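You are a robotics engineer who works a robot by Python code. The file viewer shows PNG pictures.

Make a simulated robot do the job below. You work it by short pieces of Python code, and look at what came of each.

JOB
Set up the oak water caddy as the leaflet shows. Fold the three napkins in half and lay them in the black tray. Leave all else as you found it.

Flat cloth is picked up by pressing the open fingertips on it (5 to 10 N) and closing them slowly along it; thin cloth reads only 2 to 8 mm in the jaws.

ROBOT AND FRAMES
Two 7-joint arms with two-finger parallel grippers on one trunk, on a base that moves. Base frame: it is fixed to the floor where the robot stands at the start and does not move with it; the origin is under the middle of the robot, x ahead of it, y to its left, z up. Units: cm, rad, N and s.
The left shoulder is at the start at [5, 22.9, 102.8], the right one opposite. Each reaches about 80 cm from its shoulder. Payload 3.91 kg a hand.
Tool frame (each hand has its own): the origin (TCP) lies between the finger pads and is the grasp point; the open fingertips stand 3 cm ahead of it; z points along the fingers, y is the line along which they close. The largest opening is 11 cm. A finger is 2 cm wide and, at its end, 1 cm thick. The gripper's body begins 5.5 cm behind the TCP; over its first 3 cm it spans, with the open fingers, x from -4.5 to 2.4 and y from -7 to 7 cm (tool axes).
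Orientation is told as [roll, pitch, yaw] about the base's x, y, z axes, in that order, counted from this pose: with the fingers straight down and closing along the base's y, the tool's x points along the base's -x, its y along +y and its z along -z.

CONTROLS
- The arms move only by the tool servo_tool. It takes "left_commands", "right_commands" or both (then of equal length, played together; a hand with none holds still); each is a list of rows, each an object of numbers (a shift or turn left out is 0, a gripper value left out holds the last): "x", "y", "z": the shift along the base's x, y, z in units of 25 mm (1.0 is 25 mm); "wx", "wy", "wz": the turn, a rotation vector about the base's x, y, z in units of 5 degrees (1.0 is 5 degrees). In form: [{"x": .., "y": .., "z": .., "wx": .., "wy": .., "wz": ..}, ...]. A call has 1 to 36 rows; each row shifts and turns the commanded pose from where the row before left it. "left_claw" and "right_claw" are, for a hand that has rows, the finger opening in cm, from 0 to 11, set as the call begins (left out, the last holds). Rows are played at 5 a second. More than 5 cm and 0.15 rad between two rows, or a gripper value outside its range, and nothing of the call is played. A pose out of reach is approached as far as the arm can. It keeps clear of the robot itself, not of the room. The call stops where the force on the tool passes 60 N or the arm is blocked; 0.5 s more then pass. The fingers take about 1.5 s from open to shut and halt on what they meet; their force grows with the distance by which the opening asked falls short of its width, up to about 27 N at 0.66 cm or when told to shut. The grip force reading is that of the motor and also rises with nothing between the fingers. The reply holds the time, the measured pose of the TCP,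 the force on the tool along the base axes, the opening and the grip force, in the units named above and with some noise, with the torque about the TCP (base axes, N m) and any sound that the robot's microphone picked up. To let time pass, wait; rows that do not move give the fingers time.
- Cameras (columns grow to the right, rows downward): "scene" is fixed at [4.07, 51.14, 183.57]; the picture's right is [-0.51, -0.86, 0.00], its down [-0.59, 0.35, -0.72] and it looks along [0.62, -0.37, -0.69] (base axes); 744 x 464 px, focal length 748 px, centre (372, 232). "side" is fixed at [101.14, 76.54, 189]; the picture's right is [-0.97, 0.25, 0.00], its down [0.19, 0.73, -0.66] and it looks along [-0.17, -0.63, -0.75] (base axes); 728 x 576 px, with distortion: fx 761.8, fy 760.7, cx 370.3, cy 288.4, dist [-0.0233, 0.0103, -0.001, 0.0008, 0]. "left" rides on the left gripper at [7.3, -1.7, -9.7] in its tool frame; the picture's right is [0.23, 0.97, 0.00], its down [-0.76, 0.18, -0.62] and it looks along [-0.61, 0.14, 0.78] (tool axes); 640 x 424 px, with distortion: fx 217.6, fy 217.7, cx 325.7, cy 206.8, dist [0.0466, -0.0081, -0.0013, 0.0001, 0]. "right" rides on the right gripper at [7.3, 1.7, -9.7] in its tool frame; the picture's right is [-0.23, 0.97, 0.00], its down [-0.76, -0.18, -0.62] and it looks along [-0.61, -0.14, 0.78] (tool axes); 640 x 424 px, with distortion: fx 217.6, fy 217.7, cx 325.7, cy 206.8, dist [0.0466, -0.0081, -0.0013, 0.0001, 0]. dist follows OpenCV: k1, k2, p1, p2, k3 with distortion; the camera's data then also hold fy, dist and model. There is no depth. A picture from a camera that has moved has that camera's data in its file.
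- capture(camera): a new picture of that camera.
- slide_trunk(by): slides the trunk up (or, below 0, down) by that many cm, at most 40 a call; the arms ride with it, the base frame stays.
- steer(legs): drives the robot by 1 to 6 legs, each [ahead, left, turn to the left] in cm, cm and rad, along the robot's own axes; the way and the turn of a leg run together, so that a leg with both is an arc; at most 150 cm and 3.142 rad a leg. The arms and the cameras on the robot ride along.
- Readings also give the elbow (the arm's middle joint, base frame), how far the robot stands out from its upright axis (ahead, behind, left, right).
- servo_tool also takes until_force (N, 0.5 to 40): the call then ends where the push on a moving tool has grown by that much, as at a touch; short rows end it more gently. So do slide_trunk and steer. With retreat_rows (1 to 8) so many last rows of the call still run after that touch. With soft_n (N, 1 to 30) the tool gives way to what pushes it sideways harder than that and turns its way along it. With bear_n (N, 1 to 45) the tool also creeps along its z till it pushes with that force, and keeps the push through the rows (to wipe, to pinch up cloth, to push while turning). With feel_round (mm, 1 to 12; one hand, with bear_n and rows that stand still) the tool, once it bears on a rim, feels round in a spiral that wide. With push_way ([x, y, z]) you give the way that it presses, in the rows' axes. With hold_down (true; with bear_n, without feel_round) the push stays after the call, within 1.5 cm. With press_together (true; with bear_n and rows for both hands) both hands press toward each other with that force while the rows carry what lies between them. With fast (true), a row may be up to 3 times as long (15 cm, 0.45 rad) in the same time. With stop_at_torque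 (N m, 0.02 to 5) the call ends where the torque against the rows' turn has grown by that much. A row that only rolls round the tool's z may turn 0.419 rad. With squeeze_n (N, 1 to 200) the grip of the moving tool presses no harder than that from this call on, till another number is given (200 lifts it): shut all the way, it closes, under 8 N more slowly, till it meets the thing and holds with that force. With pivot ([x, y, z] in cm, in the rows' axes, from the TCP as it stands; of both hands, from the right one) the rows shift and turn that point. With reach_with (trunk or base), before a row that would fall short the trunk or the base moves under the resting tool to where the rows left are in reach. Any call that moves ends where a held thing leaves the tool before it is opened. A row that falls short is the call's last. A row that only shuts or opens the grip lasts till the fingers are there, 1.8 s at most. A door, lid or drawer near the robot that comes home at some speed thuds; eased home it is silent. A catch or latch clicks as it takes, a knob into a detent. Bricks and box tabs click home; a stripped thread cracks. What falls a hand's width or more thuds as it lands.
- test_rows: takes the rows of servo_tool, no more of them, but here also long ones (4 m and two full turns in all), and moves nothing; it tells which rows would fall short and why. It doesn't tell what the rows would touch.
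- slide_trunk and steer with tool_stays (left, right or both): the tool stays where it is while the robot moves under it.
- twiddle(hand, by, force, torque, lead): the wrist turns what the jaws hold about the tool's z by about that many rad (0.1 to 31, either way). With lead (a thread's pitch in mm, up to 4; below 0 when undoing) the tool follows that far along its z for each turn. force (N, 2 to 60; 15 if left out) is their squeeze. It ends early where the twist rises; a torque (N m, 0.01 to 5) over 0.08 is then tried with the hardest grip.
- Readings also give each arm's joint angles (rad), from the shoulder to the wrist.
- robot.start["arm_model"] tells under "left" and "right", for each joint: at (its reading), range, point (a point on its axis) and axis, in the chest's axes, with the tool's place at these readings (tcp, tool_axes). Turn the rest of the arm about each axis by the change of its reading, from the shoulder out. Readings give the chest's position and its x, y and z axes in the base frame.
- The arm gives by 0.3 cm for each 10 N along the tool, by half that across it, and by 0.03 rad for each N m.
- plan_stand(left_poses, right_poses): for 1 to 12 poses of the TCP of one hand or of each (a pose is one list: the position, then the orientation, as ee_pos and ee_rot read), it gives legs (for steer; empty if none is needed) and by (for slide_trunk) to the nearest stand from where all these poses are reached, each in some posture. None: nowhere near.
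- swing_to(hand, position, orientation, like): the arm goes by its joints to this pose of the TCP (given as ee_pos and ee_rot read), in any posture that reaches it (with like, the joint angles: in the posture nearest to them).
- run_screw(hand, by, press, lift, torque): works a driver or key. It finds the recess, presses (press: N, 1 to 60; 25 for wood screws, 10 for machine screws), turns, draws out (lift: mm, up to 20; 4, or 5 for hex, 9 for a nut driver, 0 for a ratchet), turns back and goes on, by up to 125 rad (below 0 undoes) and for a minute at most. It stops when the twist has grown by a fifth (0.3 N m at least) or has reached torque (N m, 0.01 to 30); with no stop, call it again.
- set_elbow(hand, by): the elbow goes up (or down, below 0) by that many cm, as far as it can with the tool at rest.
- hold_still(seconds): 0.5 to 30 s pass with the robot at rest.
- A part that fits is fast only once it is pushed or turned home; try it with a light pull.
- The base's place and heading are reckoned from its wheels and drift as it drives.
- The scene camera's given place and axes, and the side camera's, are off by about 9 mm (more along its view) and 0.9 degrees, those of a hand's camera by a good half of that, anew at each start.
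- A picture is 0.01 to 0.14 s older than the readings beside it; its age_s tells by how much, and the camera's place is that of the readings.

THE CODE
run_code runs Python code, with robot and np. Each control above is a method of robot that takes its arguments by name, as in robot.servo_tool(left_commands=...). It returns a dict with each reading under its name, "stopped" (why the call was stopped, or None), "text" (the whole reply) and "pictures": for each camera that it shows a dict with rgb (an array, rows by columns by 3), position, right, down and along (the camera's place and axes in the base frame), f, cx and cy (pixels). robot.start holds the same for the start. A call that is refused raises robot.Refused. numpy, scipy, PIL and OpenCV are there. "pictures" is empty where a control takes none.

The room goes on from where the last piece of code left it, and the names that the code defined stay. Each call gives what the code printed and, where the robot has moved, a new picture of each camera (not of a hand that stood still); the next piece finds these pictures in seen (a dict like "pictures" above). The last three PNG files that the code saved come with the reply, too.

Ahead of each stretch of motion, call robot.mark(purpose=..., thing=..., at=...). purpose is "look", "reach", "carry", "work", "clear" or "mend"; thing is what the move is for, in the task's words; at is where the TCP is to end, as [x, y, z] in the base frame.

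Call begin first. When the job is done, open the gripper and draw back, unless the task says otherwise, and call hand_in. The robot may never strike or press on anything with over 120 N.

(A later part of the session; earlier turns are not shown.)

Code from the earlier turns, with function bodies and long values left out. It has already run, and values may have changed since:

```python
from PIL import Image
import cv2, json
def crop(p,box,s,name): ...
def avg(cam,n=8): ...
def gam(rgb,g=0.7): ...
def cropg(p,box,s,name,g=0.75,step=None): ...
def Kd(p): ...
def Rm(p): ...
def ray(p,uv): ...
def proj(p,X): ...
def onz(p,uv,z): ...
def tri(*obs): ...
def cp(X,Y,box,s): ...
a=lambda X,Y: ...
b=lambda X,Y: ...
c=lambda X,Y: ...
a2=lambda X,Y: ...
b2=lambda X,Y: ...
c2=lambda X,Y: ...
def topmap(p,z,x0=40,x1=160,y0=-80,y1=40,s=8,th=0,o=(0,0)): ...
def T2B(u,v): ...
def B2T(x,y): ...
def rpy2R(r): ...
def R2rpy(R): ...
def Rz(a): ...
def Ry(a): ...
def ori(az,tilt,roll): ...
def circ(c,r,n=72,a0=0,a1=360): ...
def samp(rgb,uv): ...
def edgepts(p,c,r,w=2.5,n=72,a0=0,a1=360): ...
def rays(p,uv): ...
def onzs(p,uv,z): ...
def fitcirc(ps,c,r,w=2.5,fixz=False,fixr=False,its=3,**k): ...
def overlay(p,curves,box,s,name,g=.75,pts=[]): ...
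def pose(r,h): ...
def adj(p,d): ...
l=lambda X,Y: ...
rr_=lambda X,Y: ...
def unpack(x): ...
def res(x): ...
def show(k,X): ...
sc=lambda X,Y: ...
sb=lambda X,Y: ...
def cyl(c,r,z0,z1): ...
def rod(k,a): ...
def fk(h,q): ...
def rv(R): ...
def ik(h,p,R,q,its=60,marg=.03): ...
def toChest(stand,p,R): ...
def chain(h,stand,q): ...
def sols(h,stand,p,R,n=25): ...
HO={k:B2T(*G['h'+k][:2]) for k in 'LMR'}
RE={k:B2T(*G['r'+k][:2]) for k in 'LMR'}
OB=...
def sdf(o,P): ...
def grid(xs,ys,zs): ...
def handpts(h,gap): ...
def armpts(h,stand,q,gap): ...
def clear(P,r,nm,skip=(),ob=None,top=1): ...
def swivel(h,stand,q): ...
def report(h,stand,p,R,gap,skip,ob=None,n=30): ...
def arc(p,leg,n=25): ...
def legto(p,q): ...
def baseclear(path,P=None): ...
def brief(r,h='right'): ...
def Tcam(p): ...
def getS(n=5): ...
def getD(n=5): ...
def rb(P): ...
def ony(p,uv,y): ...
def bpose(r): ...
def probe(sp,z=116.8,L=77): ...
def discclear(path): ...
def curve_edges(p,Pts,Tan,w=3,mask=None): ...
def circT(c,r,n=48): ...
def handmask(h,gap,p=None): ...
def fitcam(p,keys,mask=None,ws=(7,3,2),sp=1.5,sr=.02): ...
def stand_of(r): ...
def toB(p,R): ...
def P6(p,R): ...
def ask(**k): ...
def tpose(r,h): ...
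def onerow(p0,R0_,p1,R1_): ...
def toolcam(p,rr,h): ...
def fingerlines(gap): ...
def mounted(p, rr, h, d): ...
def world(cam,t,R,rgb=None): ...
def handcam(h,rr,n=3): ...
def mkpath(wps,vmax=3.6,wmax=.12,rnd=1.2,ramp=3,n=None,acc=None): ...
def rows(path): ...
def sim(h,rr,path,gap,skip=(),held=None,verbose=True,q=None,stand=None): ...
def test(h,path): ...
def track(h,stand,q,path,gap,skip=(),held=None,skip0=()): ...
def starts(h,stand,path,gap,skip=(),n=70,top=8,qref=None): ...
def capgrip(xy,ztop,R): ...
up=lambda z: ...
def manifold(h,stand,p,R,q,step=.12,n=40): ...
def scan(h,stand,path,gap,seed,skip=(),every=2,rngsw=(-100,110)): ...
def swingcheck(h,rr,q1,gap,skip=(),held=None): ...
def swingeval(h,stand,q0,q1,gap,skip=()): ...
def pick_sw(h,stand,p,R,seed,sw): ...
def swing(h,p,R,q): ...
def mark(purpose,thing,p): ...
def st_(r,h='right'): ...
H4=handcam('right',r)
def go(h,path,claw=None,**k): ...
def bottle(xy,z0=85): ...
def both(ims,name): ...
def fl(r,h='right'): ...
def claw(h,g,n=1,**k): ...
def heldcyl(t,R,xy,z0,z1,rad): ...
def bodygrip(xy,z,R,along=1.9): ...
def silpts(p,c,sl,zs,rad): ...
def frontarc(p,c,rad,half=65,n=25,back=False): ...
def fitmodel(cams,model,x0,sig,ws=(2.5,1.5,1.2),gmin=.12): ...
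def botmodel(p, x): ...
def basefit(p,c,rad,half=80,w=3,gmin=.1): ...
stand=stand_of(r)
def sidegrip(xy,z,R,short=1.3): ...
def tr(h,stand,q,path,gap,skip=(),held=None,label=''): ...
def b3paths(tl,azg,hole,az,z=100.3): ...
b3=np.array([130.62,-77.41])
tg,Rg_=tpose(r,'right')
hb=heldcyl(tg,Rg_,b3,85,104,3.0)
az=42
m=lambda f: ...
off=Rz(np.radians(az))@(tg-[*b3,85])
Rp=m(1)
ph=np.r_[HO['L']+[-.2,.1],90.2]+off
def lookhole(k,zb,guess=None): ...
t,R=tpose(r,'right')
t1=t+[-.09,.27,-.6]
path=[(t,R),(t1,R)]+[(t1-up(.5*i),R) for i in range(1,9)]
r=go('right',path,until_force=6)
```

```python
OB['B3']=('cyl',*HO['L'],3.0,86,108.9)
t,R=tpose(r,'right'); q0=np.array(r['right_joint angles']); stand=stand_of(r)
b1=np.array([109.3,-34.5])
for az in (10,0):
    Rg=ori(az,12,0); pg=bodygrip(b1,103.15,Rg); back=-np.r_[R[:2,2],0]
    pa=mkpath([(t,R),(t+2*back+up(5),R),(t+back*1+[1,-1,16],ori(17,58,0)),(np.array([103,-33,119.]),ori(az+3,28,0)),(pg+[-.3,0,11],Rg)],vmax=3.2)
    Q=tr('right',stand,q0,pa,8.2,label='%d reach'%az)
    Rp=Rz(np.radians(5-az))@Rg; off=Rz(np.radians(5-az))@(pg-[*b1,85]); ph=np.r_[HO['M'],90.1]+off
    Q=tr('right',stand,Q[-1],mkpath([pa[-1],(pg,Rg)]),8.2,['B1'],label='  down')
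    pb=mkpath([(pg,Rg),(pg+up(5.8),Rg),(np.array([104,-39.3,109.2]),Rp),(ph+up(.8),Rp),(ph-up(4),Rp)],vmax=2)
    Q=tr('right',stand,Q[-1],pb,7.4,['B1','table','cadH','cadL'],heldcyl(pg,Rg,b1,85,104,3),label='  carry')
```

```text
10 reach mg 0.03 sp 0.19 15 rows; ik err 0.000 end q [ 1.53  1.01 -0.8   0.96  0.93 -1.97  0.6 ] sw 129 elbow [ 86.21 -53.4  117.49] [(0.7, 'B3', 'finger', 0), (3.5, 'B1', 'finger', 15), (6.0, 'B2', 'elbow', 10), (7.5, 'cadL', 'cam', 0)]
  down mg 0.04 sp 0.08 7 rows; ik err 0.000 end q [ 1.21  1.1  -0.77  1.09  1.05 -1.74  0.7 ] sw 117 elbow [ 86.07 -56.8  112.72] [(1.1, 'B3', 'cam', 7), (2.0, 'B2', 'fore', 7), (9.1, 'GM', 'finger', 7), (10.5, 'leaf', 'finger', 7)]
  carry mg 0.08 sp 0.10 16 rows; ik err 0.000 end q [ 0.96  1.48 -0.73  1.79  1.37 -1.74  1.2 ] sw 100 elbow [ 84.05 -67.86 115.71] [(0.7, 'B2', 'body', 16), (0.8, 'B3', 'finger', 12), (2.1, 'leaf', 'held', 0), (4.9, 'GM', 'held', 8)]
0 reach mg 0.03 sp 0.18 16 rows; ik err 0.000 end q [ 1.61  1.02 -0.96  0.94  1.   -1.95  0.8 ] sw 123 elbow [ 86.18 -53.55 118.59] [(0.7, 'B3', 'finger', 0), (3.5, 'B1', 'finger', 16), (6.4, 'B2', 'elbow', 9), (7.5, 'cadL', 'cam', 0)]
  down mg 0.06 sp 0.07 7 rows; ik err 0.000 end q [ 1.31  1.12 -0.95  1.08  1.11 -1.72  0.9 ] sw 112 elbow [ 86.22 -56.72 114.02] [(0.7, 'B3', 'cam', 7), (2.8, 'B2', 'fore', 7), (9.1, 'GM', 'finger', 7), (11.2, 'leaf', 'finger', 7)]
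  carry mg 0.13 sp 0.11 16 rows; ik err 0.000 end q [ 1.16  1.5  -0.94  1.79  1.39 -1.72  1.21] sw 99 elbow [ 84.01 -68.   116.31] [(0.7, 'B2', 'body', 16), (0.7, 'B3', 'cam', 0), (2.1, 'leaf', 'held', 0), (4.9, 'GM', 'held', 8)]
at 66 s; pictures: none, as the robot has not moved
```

```python
_sdf=sdf
def sdf(o,P):
    if o[0]=='bot': return np.minimum(_sdf(('cyl',o[1],o[2],3.0,o[3],o[3]+19.3),P),_sdf(('cyl',o[1],o[2],1.9,o[3],o[3]+22.9),P))
    return _sdf(o,P)
OB['B1']=('bot',109.45,-34.6,85); OB['B2']=('bot',*HO['R'],86); OB['B3']=('bot',*HO['L'],86)
az=15; Rg=ori(az,12,0); pg=bodygrip(b1,103.15,Rg); back=-np.r_[R[:2,2],0]
Rl=ori(18,58,0); pl=t+back*1+[1,-1,16]
pa=mkpath([(t,R),(t+1.5*back+up(5),R),(pl,Rl)],vmax=3.2); Qa=tr('right',stand,q0,pa,8.2,label='rise')
ppre=pg+[-.3,0,11]
Rp=Rz(np.radians(5-az))@Rg; off=Rz(np.radians(5-az))@(pg-[*b1,85]); ph=np.r_[HO['M'],90.1]+off
pb=mkpath([(pg,Rg),(pg+up(5.8),Rg),(np.array([104,-39.3,109.2]),Rp),(ph+up(.8),Rp),(ph-up(4),Rp)],vmax=2)
for sw in (75,85,95):
    qe=pick_sw('right',stand,ppre,Rg,[2,1.05,-1.6,1,1.4,-1.7,.6],sw); print(sw,qe,swingeval('right',stand,Qa[-1],qe,8.2))
    Q=tr('right',stand,qe,mkpath([(ppre,Rg),(pg,Rg)]),8.2,['B1'],label='  down')
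    Q=tr('right',stand,Q[-1],pb,7.4,['B1','table','cadH','cadL'],heldcyl(pg,Rg,b1,85,104,3),label='  carry')
```

```text
rise mg 0.21 sp 0.17 9 rows; ik err 0.000 end q [ 1.03  1.26 -0.55  2.1   0.64 -1.8   1.11] sw 113 elbow [ 85.52 -62.16 112.89] [(0.7, 'B3', 'finger', 0), (6.2, 'B1', 'finger', 0), (7.5, 'cadL', 'cam', 0), (8.3, 'B2', 'body', 0)]
75 [ 2.34  1.01 -2.37  0.96  1.82 -1.53  0.6 ] (np.float64(10.450189467309702), np.float64(107.57768167494501), (-0.3, 'B1', 'finger'))
  down mg 0.16 sp 0.06 7 rows; ik err 0.000 end q [ 2.19  1.1  -2.41  1.1   1.8  -1.29  0.68] sw 69 elbow [ 85.34 -58.15 124.36] [(2.3, 'B3', 'cam', 7), (9.1, 'B2', 'fore', 7), (9.2, 'GM', 'finger', 7), (10.2, 'leaf', 'finger', 7)]
  carry mg 0.07 sp 0.10 16 rows; ik err 0.000 end q [ 2.62  1.48 -2.5   1.79  1.48 -1.6   1.22] sw 90 elbow [ 83.68 -68.46 119.59] [(0.8, 'B2', 'finger', 14), (0.9, 'B3', 'finger', 14), (2.1, 'leaf', 'held', 0), (4.8, 'GM', 'held', 8)]
85 [ 2.21  1.06 -2.09  0.96  1.66 -1.62  0.62] (np.float64(7.950424253243403), np.float64(109.4694540700628), (0.2, 'B1', 'finger'))
  down mg 0.39 sp 0.06 7 rows; ik err 0.000 end q [ 2.04  1.16 -2.14  1.1   1.66 -1.38  0.69] sw 78 elbow [ 85.77 -58.66 122.18] [(2.3, 'B3', 'cam', 7), (8.1, 'B2', 'fore', 7), (9.2, 'GM', 'finger', 7), (10.2, 'leaf', 'finger', 7)]
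  carry mg 0.27 sp 0.10 16 rows; ik err 0.000 end q [ 2.31  1.5  -2.16  1.79  1.45 -1.64  1.22] sw 93 elbow [ 83.81 -68.37 118.56] [(0.8, 'B2', 'finger', 14), (0.9, 'B3', 'finger', 14), (2.1, 'leaf', 'held', 0), (4.8, 'GM', 'held', 8)]
95 [ 2.06  1.09 -1.81  0.96  1.51 -1.69  0.62] (np.float64(5.892331246885442), np.float64(110.9724587312984), (1.0, 'B1', 'finger'))
  down mg 0.31 sp 0.06 7 rows; ik err 0.000 end q [ 1.87  1.19 -1.86  1.1   1.54 -1.45  0.69] sw 86 elbow [ 86.04 -58.84 120.2 ] [(2.3, 'B3', 'cam', 7), (7.0, 'B2', 'fore', 7), (9.2, 'GM', 'finger', 7), (10.2, 'leaf', 'finger', 7)]
  carry mg 0.24 sp 0.10 16 rows; ik err 0.000 end q [ 2.03  1.51 -1.86  1.79  1.44 -1.66  1.22] sw 95 elbow [ 83.87 -68.29 117.97] [(0.8, 'B2', 'finger', 14), (0.9, 'B3', 'finger', 14), (2.1, 'leaf', 'held', 0), (4.8, 'GM', 'held', 8)]
at 66 s; pictures: none, as the robot has not moved
```

```python
pv=np.array([104,-34,119.5]); Rv=ori(15,24,0)
qe=pick_sw('right',stand,pv,Rv,[2,1.05,-1.6,1.3,1.4,-1.7,.6],93); ev=swingeval('right',stand,Qa[-1],qe,8.2); print(qe,ev)
Q=tr('right',stand,qe,mkpath([(pv,Rv),(ppre+up(1.5),Rg),(ppre-up(1),Rg)]),8.2,label='  over')
assert ev[2][0]>3 and Q is not None
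mark('clear','water bottle',pl)
r=claw('right',8.2); st_(r)
r=go('right',mkpath([tpose(r,'right'),(t+1.5*back+up(5),R),(pl,Rl)],vmax=3.2)); st_(r)
mark('reach','water bottle',pg)
r=swing('right',pv,Rv,qe); st_(r)
r=go('right',mkpath([tpose(r,'right'),(ppre+up(1.5),Rg),(ppre-up(1),Rg)],vmax=3)); st_(r)
H14=handcam('right',r,3); D14=getD()
x,e=fitcirc([H14],np.array([*b1,107.9]),1.46,w=6,fixz=True); print(x,e)
both([overlay(H14,bottle(b1)+fl(r),(230,0,430,220),4,'a.png',g=.6),overlay(D14,fl(r),(90,190,190,300),7,'a.png',g=.6)],'a.png')
```

```text
[ 2.4   1.17 -2.06  1.35  1.47 -1.65  0.86] (np.float64(4.3196829818430675), np.float64(115.53357802244362), (4.9, 'B3', 'finger'))
  over mg 0.35 sp 0.15 6 rows; ik err 0.000 end q [ 2.19  1.08 -2.08  0.98  1.65 -1.6   0.63] sw 85 elbow [ 85.09 -57.44 125.43] [(3.2, 'B1', 'finger', 6), (8.0, 'B3', 'finger', 6), (13.5, 'B2', 'finger', 6), (15.4, 'leaf', 'finger', 6)]
right stop: None | t 67.5 | T [ 95.88 -30.18 101.58] z [0.911, 0.334, -0.24] gap 8.16 grip 0.0 F [-0.27 -0.24 -0.1 ] M [ 0.01 -0.03  0.02] 
   q [ 0.56  1.33 -0.84  2.16 -0.09 -1.44  1.65] sw 92 elbow [ 84.01 -65.82 109.9 ] stand [ 32.89 -49.2   60.27 116.78]
   ['left_mean force: [0.15, -0.26, 0.49]', 'right_mean force: [-0.05, -0.41, -0.66]', "right joints allow a turn about the tool's z of: [2.793, -4.712]"]
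right stop: None | t 69.7 | T [ 95.85 -31.47 117.73] z [0.807, 0.263, -0.528] gap 8.16 grip 0.1 F [-0.44 -0.51 -0.3 ] M [ 0.03 -0.07  0.04] 
   q [ 1.01  1.25 -0.53  2.1   0.63 -1.8   1.1 ] sw 114 elbow [ 85.51 -61.99 112.6 ] stand [ 32.89 -49.19  60.27 116.82]
   ["right joints allow a turn about the tool's z of: [3.491, -4.189]"]
right stop: None | t 72.7 | T [103.94 -34.02 119.51] z [0.393, 0.103, -0.913] gap 8.16 grip 0.1 F [-0.   -0.41 -0.1 ] M [ 0.04 -0.01  0.01] 
   q [ 2.33  1.18 -1.96  1.35  1.43 -1.68  0.86] sw 95 elbow [ 84.68 -61.14 125.51] stand [ 32.89 -49.21  60.27 116.82]
right stop: None | t 74.2 | T [108.68 -34.63 113.12] z [0.205, 0.053, -0.977] gap 8.16 grip 0.0 F [-0.15 -0.17  0.4 ] M [ 0.02 -0.01  0.  ] 
   q [ 2.12  1.09 -1.94  0.98  1.58 -1.64  0.63] sw 89 elbow [ 85.35 -57.39 124.52] stand [ 32.9  -49.21  60.27 116.82]
   ["right joints allow a turn about the tool's z of: [2.269, -3.491]"]
[109.67 -34.15 107.9    1.58] 0.021915130438008135
at 74 s; pictures: scene, right, side, a.png
```

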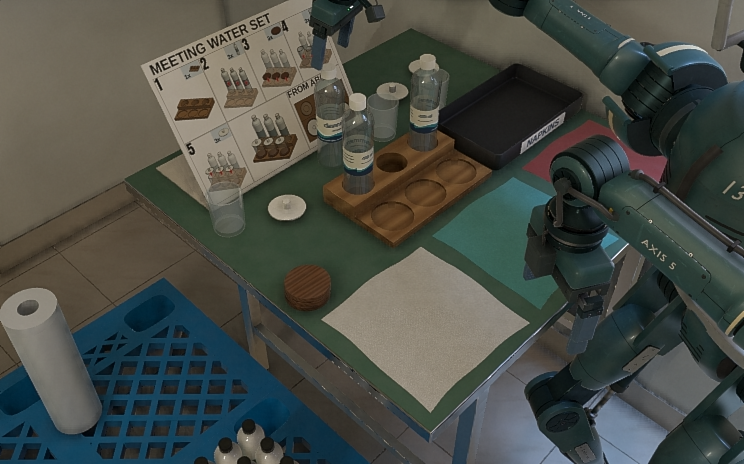

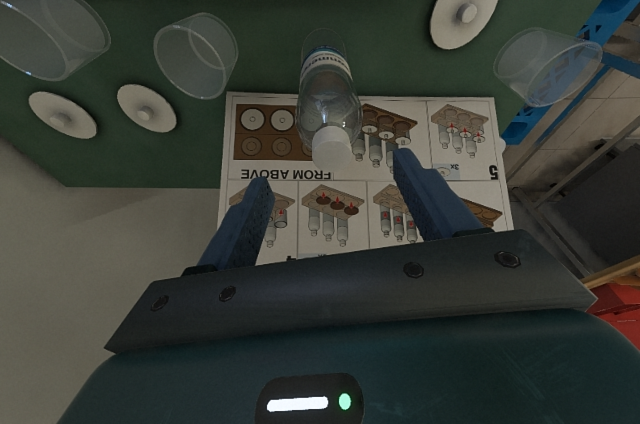

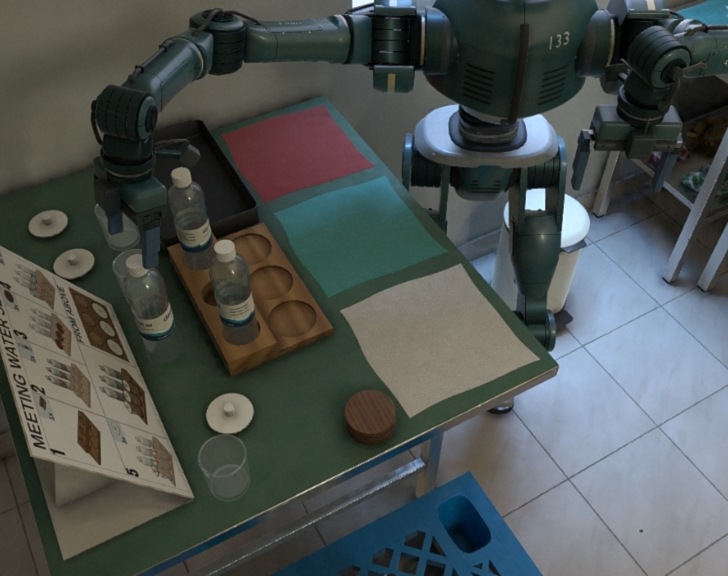

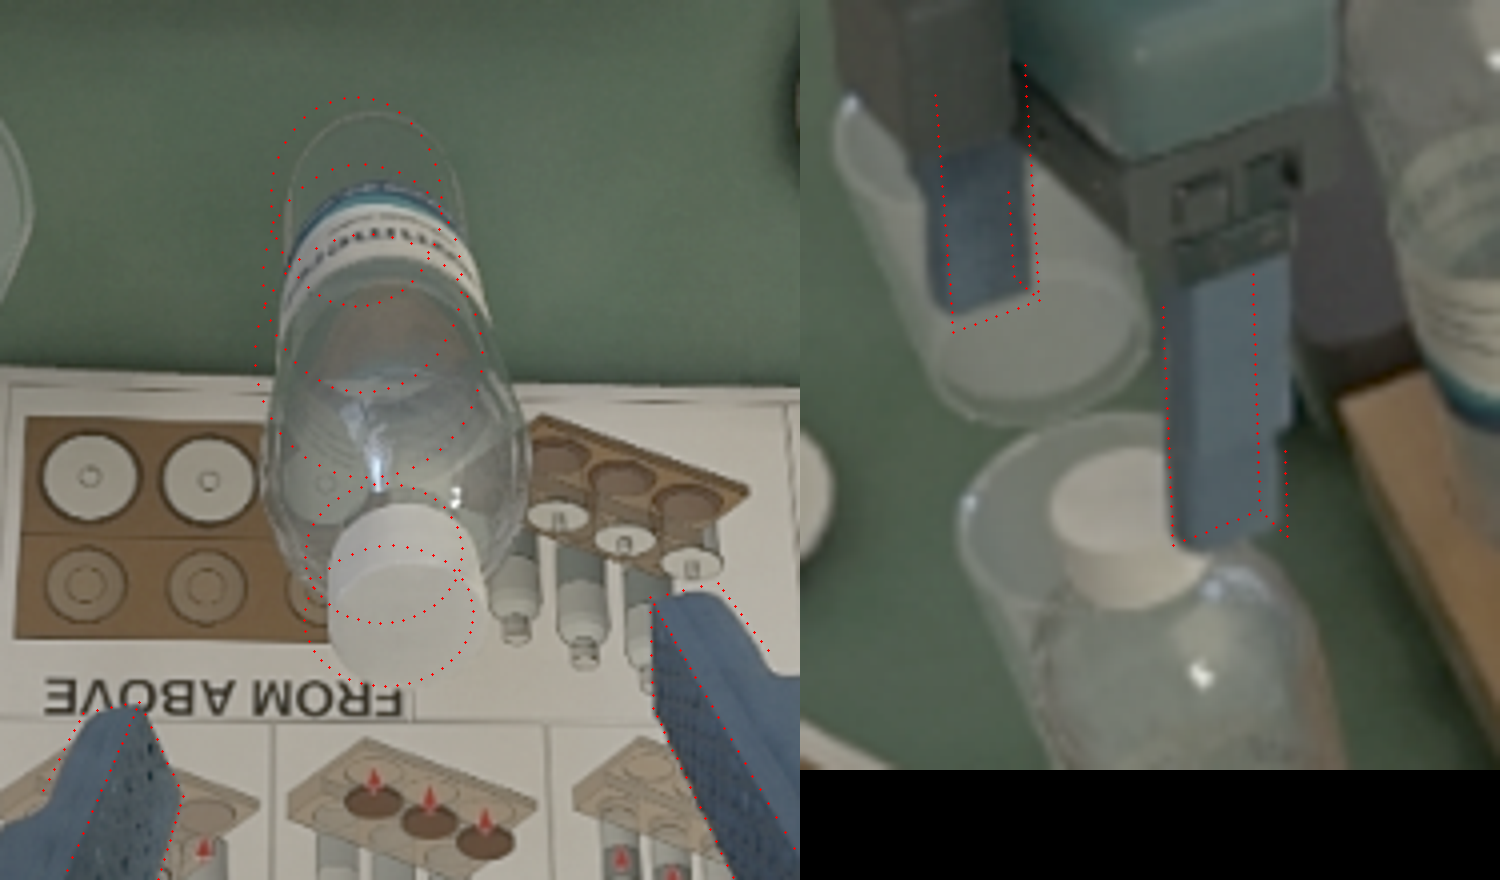

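```python
def leafrect(p,s=26):
    e=np.array([15.2,0,26.3]); e/=np.linalg.norm(e); A,B=np.meshgrid(np.arange(31*s)/s,np.arange(44*s)/s,indexing='ij')
    W=np.array([114.6,-6.5,85])+(30.6-A.ravel())[:,None]*e+B.ravel()[:,None]*np.array([0,-1,0]); uv=proj(p,W).astype(np.float32)
    return Image.fromarray(gam(cv2.remap(p['rgb'],uv[:,0].reshape(A.shape),uv[:,1].reshape(A.shape),cv2.INTER_CUBIC),.7))
leafrect(H14).save('b.png')
b1=np.array([109.53,-34.18]); pg=bodygrip(b1,103.1,Rg)
r=go('right',mkpath([tpose(r,'right'),(pg+up(6),Rg),(pg,Rg)],vmax=2.2)); st_(r)
r=claw('right',0); st_(r); tg,Rg_=tpose(r,'right')
dz=Rz(np.radians(-12)); Rp=dz@Rg_; off=dz@(tg-[*b1,85]); ph=np.r_[HO['M']+[.0,.2],90.1]+off
path=mkpath([(tg,Rg_),(tg+up(6),Rg_),(np.array([104.5,-39.3,109.4]),Rp),(ph+[1,0,.9],Rp),(ph,Rp)],vmax=1.6,ramp=4)
sim('right',r,path,6,['B1','table'],held=heldcyl(tg,Rg_,b1,85,104,3))
assert 5.8<r['right_finger_gap']<6.2
mark('carry','water bottle',ph-up(4))
r=go('right',path); st_(r)
H15=handcam('right',r,3); D15,S15=lookhole('M',90.1)
xh,e=fitcirc([H15],np.r_[HO['M']+[.1,.3],88.95],3.16,w=5,fixz=True,fixr=True,a0=125,a1=255); print('hand: hole',xh,e)
xb=basefit(H15,[*(HO['M']+[0,.2]),90.35],2.85,w=4); print('hand: base-hole',xb-xh[:2])
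overlay(H15,[circ(xh[:3],3.16),frontarc(H15,np.r_[xb,90.35],2.85)[0]],(220,10,430,150),6,'c.png',g=.55)
```

```text
right stop: None | t 76.1 | T [109.13 -34.24 103.08] z [0.198, 0.059, -0.978] gap 8.16 grip 0.0 F [-0.1   0.03  0.2 ] M [-0.01 -0.02  0.  ] 
   q [ 1.94  1.16 -1.98  1.07  1.61 -1.41  0.68] sw 82 elbow [ 85.95 -58.28 121.1 ] stand [ 32.9  -49.2   60.27 116.82]
   ["right joints allow a turn about the tool's z of: [2.269, -3.665]"]
right stop: None | t 77.4 | T [109.13 -34.25 103.09] z [0.198, 0.059, -0.978] gap 6.05 grip 26.9 F [ 0.19 -0.05  0.5 ] M [0.01 0.02 0.01] 
   q [ 1.94  1.16 -1.98  1.07  1.61 -1.41  0.68] sw 82 elbow [ 85.95 -58.28 121.1 ] stand [ 32.9  -49.2   60.27 116.82]
   ['left_mean force: [0.35, 0.09, 0.65]', 'right_mean force: [0.09, -0.01, 0.16]', "right joints allow a turn about the tool's z of: [2.269, -3.665]"]
18 rows; ik err 0.000 end q [ 2.22  1.47 -1.95  1.75  1.48 -1.75  1.23] sw 97 elbow [ 84.1  -67.5  119.28] [(1.2, 'cadH', 'held', 18), (1.8, 'leaf', 'held', 0), (2.2, 'B3', 'cam', 0), (2.8, 'B2', 'finger', 17)]
right stop: None | t 81.3 | T [ 96.9  -39.42 108.19] z [0.204, 0.015, -0.979] gap 6.05 grip 26.3 F [ 0.22  0.05 -6.7 ] M [-0.01  0.04  0.  ] 
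   q [ 2.18  1.47 -1.92  1.74  1.48 -1.75  1.24] sw 97 elbow [ 84.1 -67.4 119.2] stand [ 32.92 -49.18  60.27 116.82]
   ["right joints allow a turn about the tool's z of: [1.745, -4.189]"]
90.1 scene [ 0.32 -0.55] side [ 0.09 -0.44]
90.35 scene [ 0.05 -0.3 ] side [ 0.13 -0.24]
90.6 scene [-0.14 -0.07] side [ 0.18 -0.03]
hand: hole [ 97.04 -38.93  88.95   3.16] 0.013229113091229941
hand: base-hole [ 0.19 -0.39]
at 81 s; pictures: scene, right, side, b.png, a.png, c.png
```

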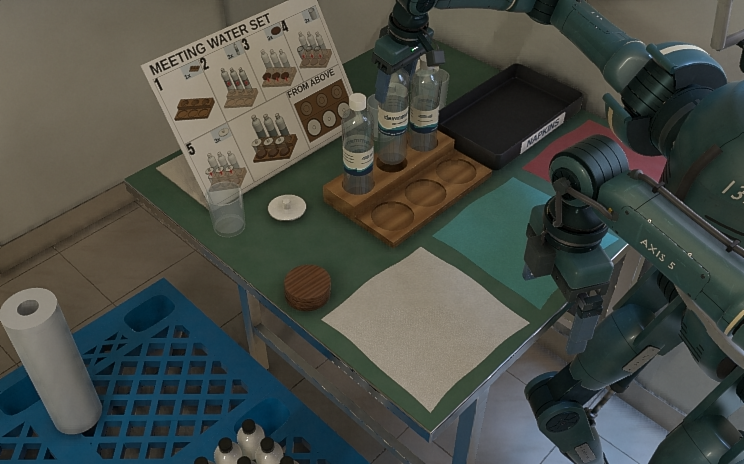

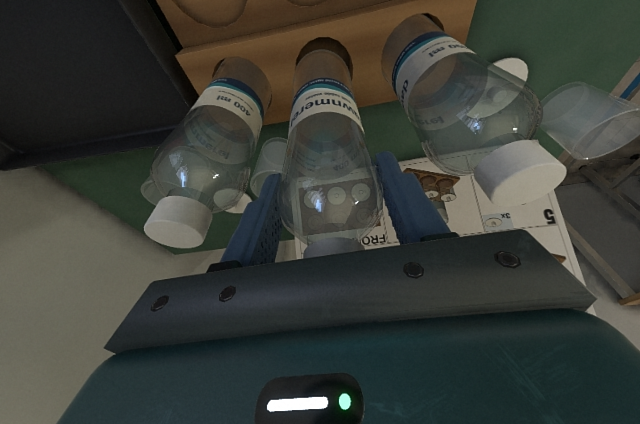

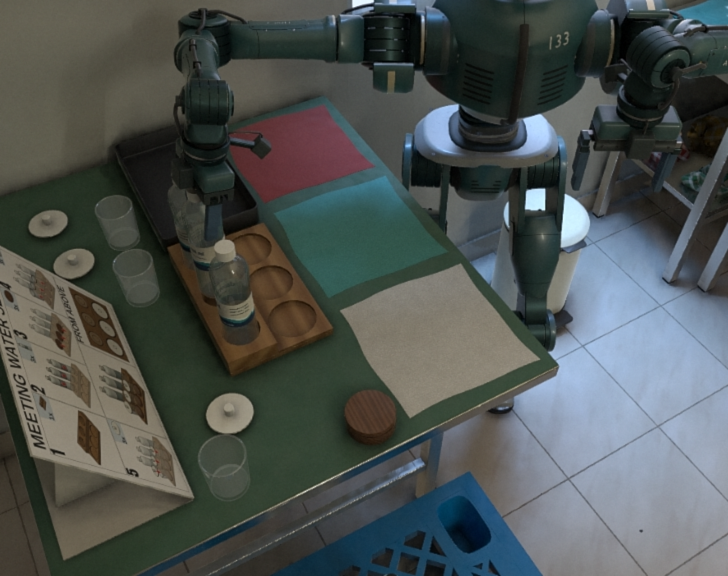

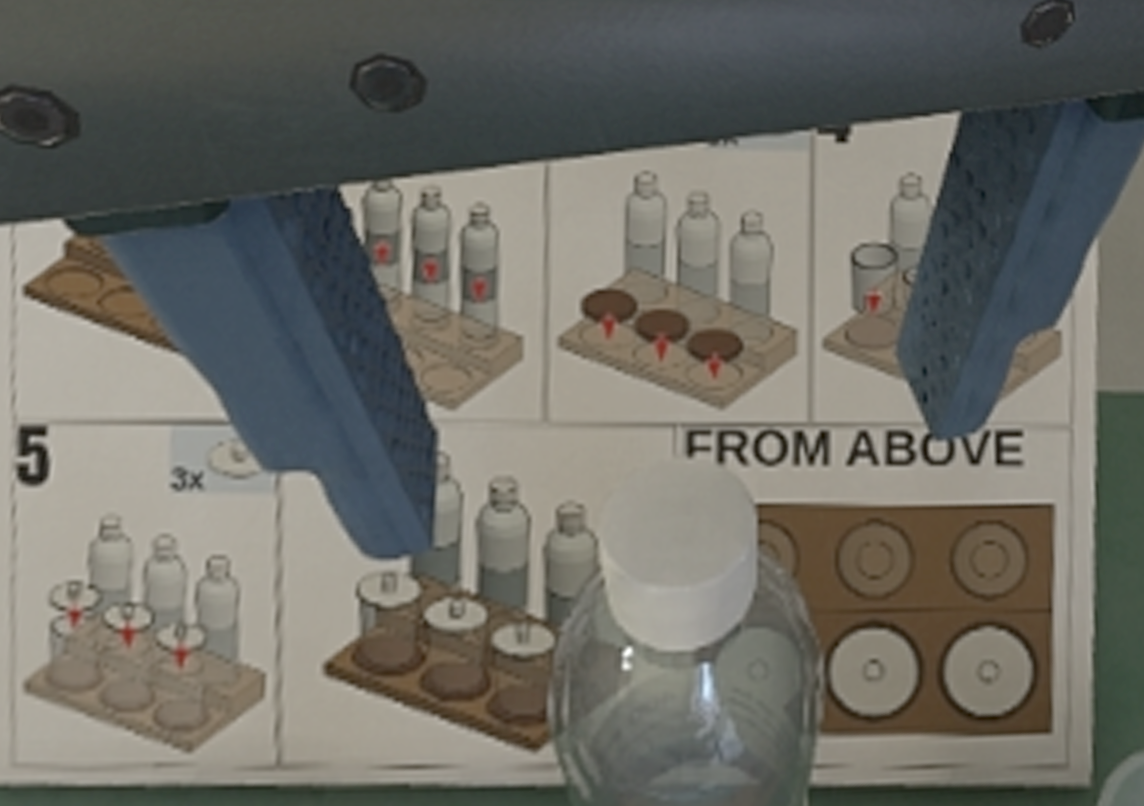

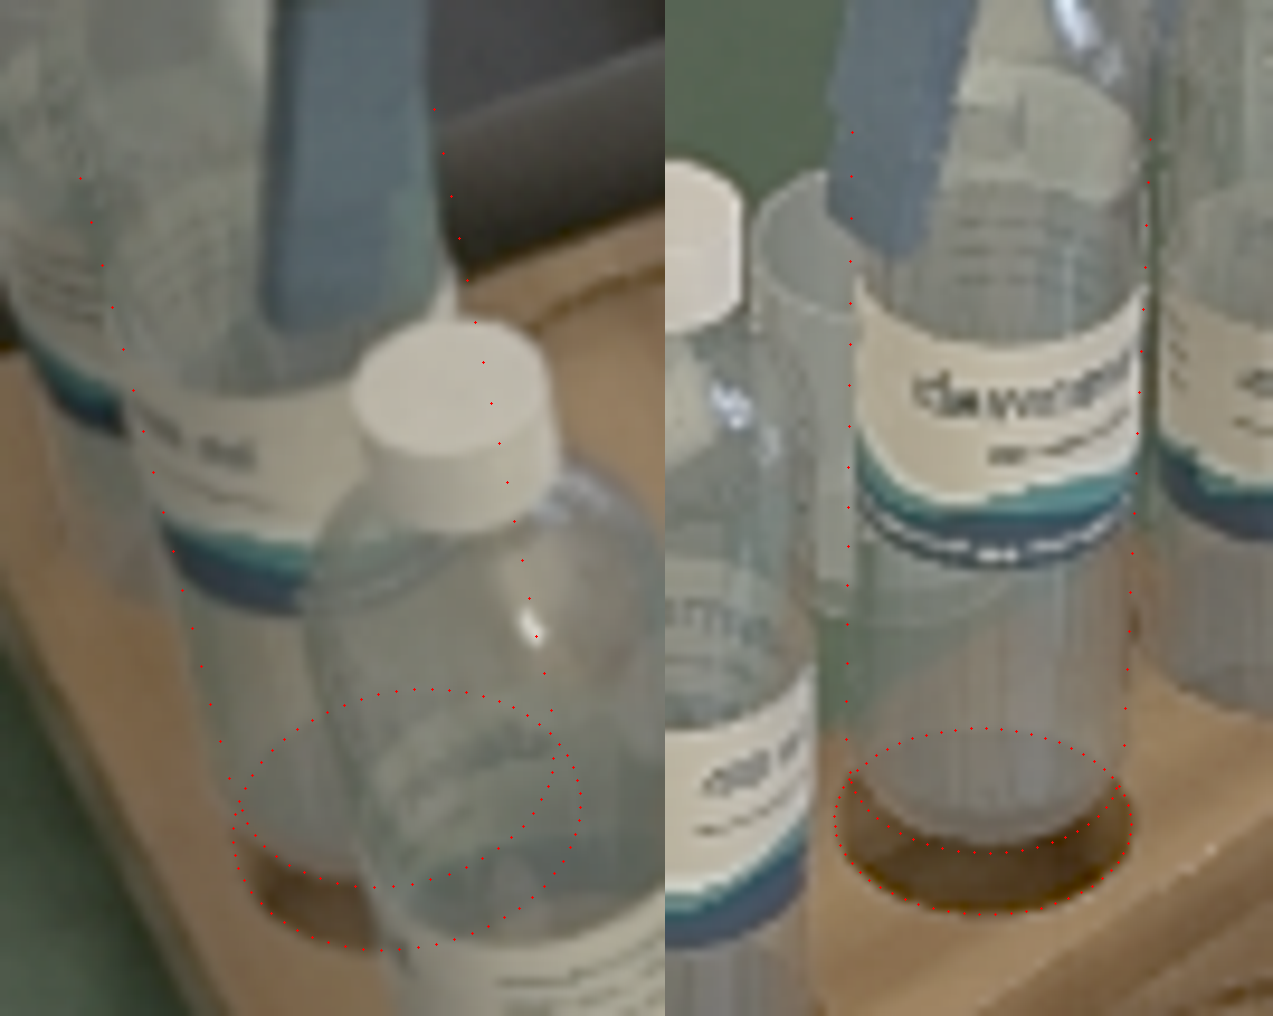

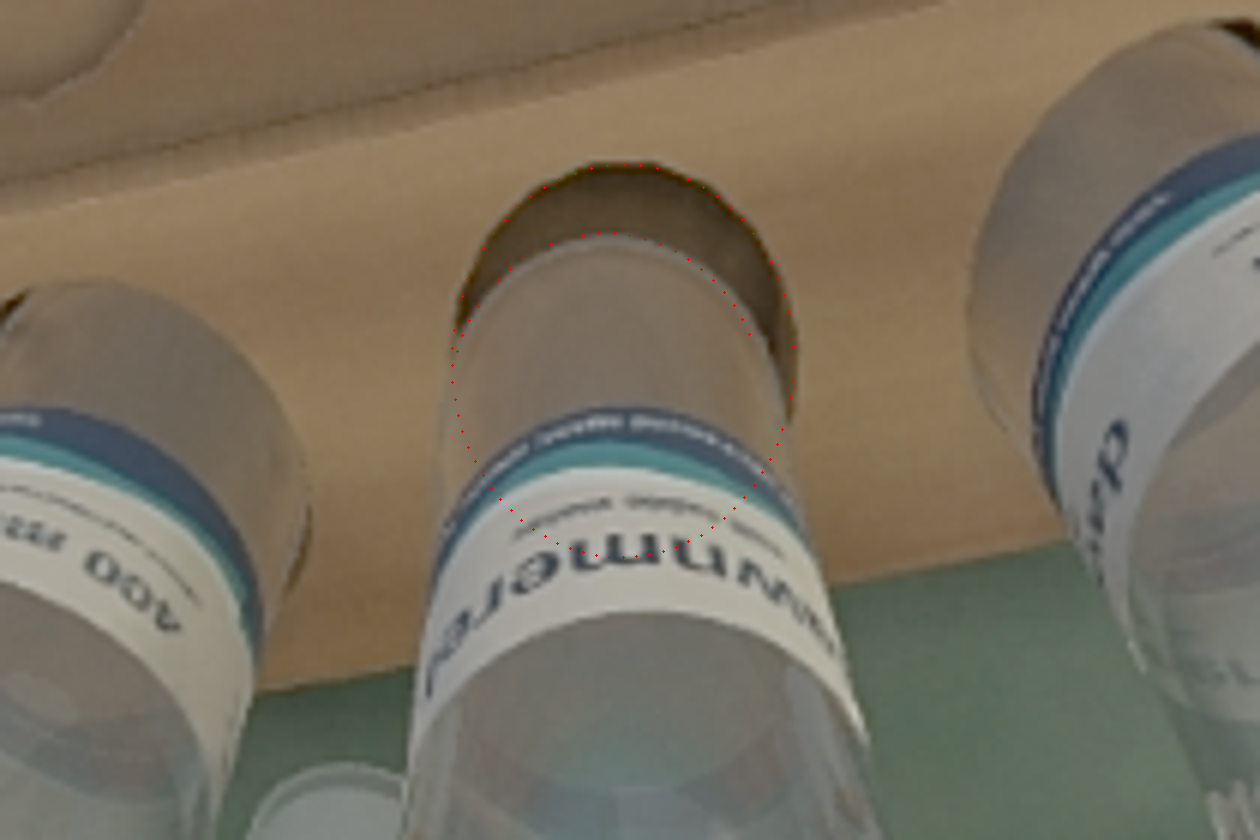

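```python
t,R=tpose(r,'right'); t1=t+[-.16,.33,-.5]
path=[(t,R),(t1,R)]+[(t1-up(.5*i),R) for i in range(1,9)]
r=go('right',path,until_force=6); st_(r); print('bottom z',tpose(r,'right')[0][2]-off[2])
```

```text
right stop: stopped in row 9 (right hand): the force on the tool changed by as much as was asked; the commanded pose now lies on the row's line, as far along as the tool got | t 84.0 | T [ 96.77 -39.04 104.06] z [0.204, 0.015, -0.979] gap 6.05 grip 26.7 F [ 0.36 -0.2  -4.4 ] M [-0.02  0.01  0.  ] 
   q [ 2.09  1.49 -1.94  1.77  1.45 -1.64  1.26] sw 93 elbow [ 84.01 -67.79 118.39] stand [ 32.9  -49.19  60.27 116.81]
   ["right joints allow a turn about the tool's z of: [1.745, -4.189]"]
bottom z 85.97
at 84 s; pictures: scene, right, side
```

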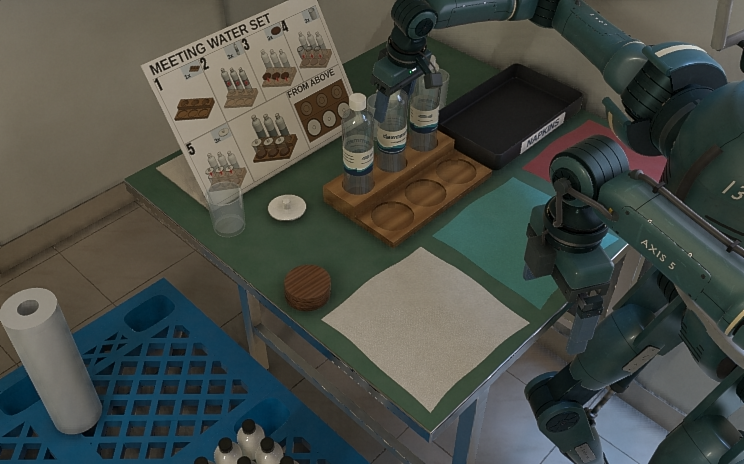

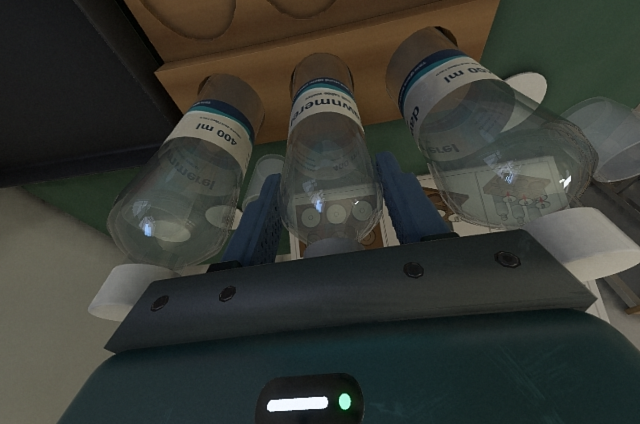

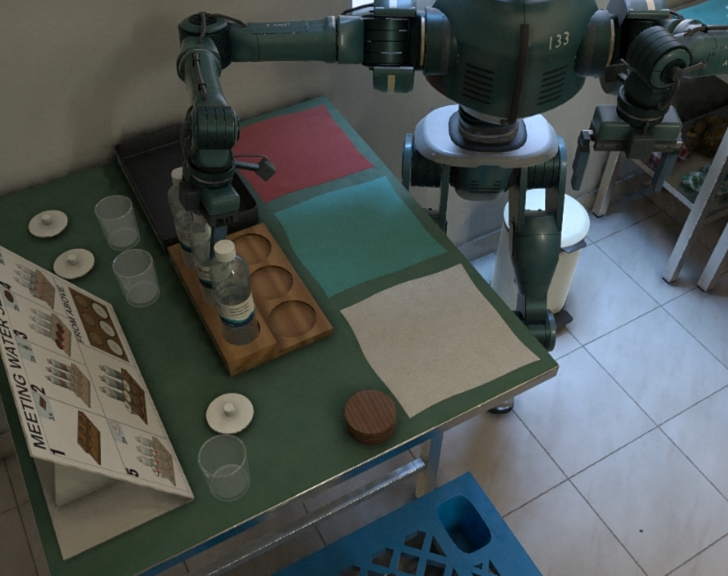

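```python
OB['B1']=('bot',*HO['M'],86)
t,R=tpose(r,'right'); q0=np.array(r['right_joint angles']); stand=stand_of(r)
co=np.array([85.75,-6.35]); TC=1.05
def tipgrip(xy,ztip,R): return np.array([xy[0],xy[1],ztip])-3*R[:,2]
Rc=ori(50,6,0); Rr=ori(33,6,0)
pc1=tipgrip(co+[0,.4],88.15-.65,Rc)
pa=mkpath([(t,R),(t+[-2,0,4],R),(t+[-11,0,4],ori(10,10,0)),(np.array([84,-22,102]),ori(35,7,0)),(pc1+up(4.5),Rc)],vmax=3.6)
Q=tr('right',stand,q0,pa,7.4,label='to stack')
q=Q[-1]
for i,k in enumerate('RML'):
    pc=tipgrip(co,88.15-i*TC-.65,Rc); pr=tipgrip(RE[k],87.05-.65,Rr)
    Q=tr('right',stand,q,mkpath([(pc+up(4),Rc),(pc,Rc)])+mkpath([(pc,Rc),(pc+up(3),Rc),(np.array([84.5,-24,93.5]),Rr),(pr+[-1,1,3],Rr),(pr,Rr)]),8.7,['CO','cadL','table'],label=k)
    Q=tr('right',stand,Q[-1],mkpath([(pr,Rr),(pr+[-1,1,3],Rr),(np.array([84.5,-24,94.5]),Rr),(pc+up(3),Rc)]),8.7,['CO','cadL','table'],label=' back'); q=Q[-1]
cropg(H4,(270,0,380,70),11,'a.png',g=.7)
```

```text
to stack mg 0.20 sp 0.17 17 rows; ik err 0.000 end q [ 1.65  0.45 -1.88  0.91  1.74 -1.31  0.62] sw 73 elbow [ 79.67 -37.06 118.53] [(0.1, 'B1', 'finger', 0), (0.2, 'B3', 'finger', 0), (1.5, 'B2', 'finger', 0), (3.8, 'CO', 'finger', 17)]
R mg 0.32 sp 0.19 21 rows; ik err 0.000 end q [ 1.87  1.94 -2.09  2.16  1.27 -1.35  0.75] sw 88 elbow [ 76.53 -78.55 113.07] [(1.1, 'cadH', 'finger', 21), (1.1, 'tray', 'finger', 21), (1.9, 'B2', 'body', 21), (3.7, 'B1', 'body', 15)]
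 back mg 0.32 sp 0.17 16 rows; ik err 0.000 end q [ 1.65  0.45 -1.94  0.93  1.77 -1.27  0.63] sw 71 elbow [ 79.82 -37.24 118.37] [(1.1, 'cadH', 'finger', 0), (1.1, 'tray', 'finger', 0), (1.9, 'B2', 'body', 0), (3.7, 'B1', 'body', 5)]
M mg 0.37 sp 0.19 18 rows; ik err 0.000 end q [ 1.91  1.57 -2.2   2.04  1.35 -1.25  0.99] sw 80 elbow [ 83.2  -69.78 116.29] [(1.1, 'cadH', 'finger', 18), (1.9, 'B1', 'body', 18), (3.2, 'B2', 'body', 18), (4.2, 'B3', 'body', 13)]
 back mg 0.37 sp 0.16 14 rows; ik err 0.000 end q [ 1.64  0.45 -1.97  0.92  1.79 -1.24  0.62] sw 69 elbow [ 79.68 -37.05 118.12] [(1.1, 'cadH', 'finger', 0), (1.9, 'B1', 'body', 0), (3.2, 'B2', 'body', 0), (4.1, 'B3', 'body', 5)]
L mg 0.37 sp 0.18 16 rows; ik err 0.000 end q [ 1.85  1.2  -2.19  1.83  1.48 -1.15  1.11] sw 72 elbow [ 86.07 -59.41 119.21] [(1.1, 'cadH', 'finger', 16), (1.9, 'B3', 'body', 16), (3.2, 'B1', 'body', 16), (6.0, 'B2', 'fore', 16)]
 back mg 0.37 sp 0.17 11 rows; ik err 0.000 end q [ 1.63  0.44 -1.99  0.91  1.8  -1.22  0.62] sw 68 elbow [ 79.56 -36.86 117.72] [(1.1, 'cadH', 'finger', 0), (1.9, 'B3', 'body', 0), (3.2, 'B1', 'body', 0), (6.0, 'B2', 'fore', 0)]
at 84 s; pictures: a.png
```

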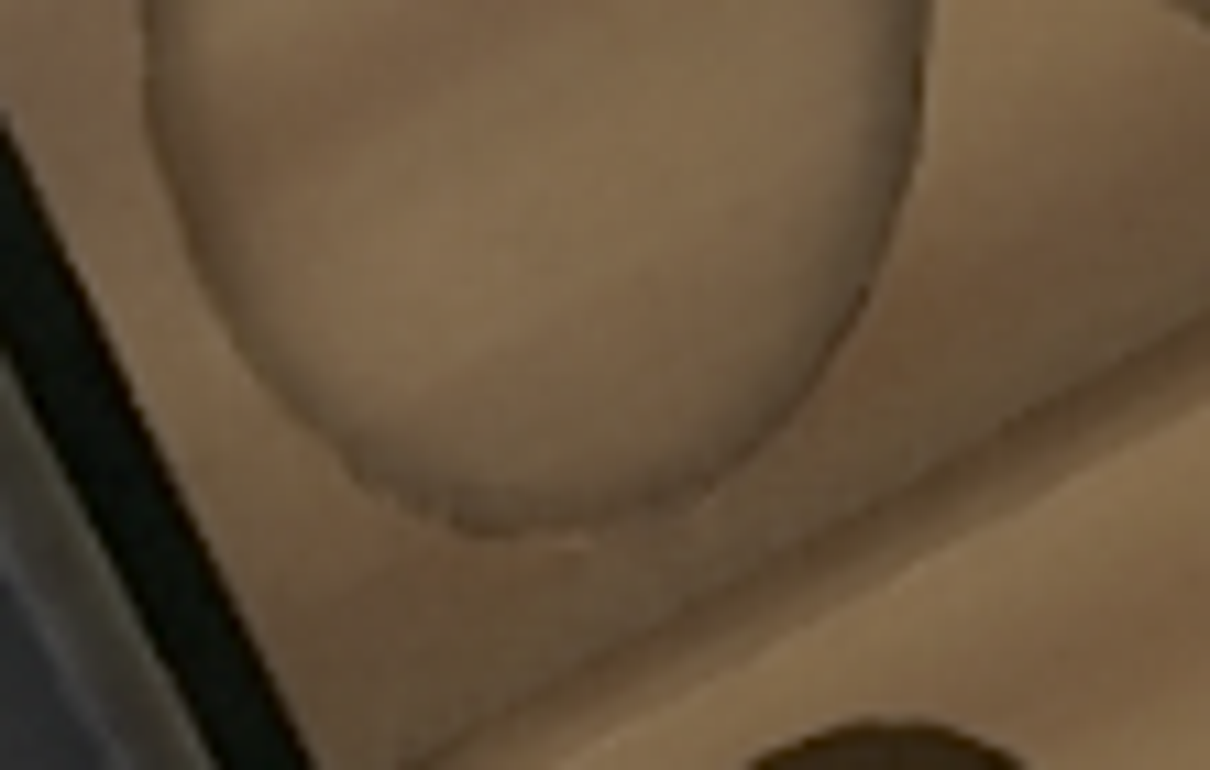

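```python
mark('clear','water bottle',t+[-11,0,4])
r=claw('right',7.3); st_(r)
mark('reach','coaster',pc1)
pa=mkpath([tpose(r,'right'),(t+[-2,0,4],R),(t+[-11,0,4],ori(10,10,0)),(np.array([84,-22,102]),ori(35,7,0)),(pc1+up(4),Rc)],vmax=3.6)
r=go('right',pa); st_(r)
H16=handcam('right',r,4); D16=getD(); S16=getS()
x,e=fitcirc([H16],np.array([85.75,-5.95,88.15]),3.97,w=8,fixr=True,a0=130,a1=330); print(x,e)
overlay(H16,[circ(x[:3],3.97)]+[frontarc(H16,x[:3]-up(i*TC),3.97,60,12)[0] for i in (1,2,3)]+fl(r),(210,20,450,230),5,'a.png',g=.55)
both([overlay(D16,fl(r),(325,345,415,455),8,'b.png',g=.6),overlay(S16,fl(r),(265,215,355,325),8,'b.png',g=.6)],'b.png')
```

```text
right stop: None | t 84.7 | T [ 96.72 -39.07 104.1 ] z [0.204, 0.015, -0.979] gap 7.28 grip 0.0 F [ 0.14 -0.24  0.  ] M [0.03 0.01 0.  ] 
   q [ 2.09  1.49 -1.94  1.77  1.45 -1.64  1.26] sw 93 elbow [ 84.01 -67.79 118.39] stand [ 32.87 -49.18  60.27 116.82]
   ['left_mean force: [-0.04, -0.09, 0.61]', 'right_mean force: [0.21, 0.0, -1.03]', "right joints allow a turn about the tool's z of: [1.745, -4.189]"]
right stop: None | t 88.5 | T [85.55 -6.16 94.43] z [0.066, 0.083, -0.994] gap 7.28 grip 0.1 F [-0.15 -0.17 -0.1 ] M [ 0.01 -0.02 -0.01] 
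   q [ 1.64  0.45 -1.87  0.9   1.73 -1.31  0.61] sw 74 elbow [ 79.66 -37.01 118.11] stand [ 32.88 -49.19  60.26 116.82]
   ["right joints allow a turn about the tool's z of: [2.443, -3.491]"]
[85.67 -5.79 88.44  3.97] 0.012140053415401919
at 89 s; pictures: scene, right, side, a.png, b.png
```

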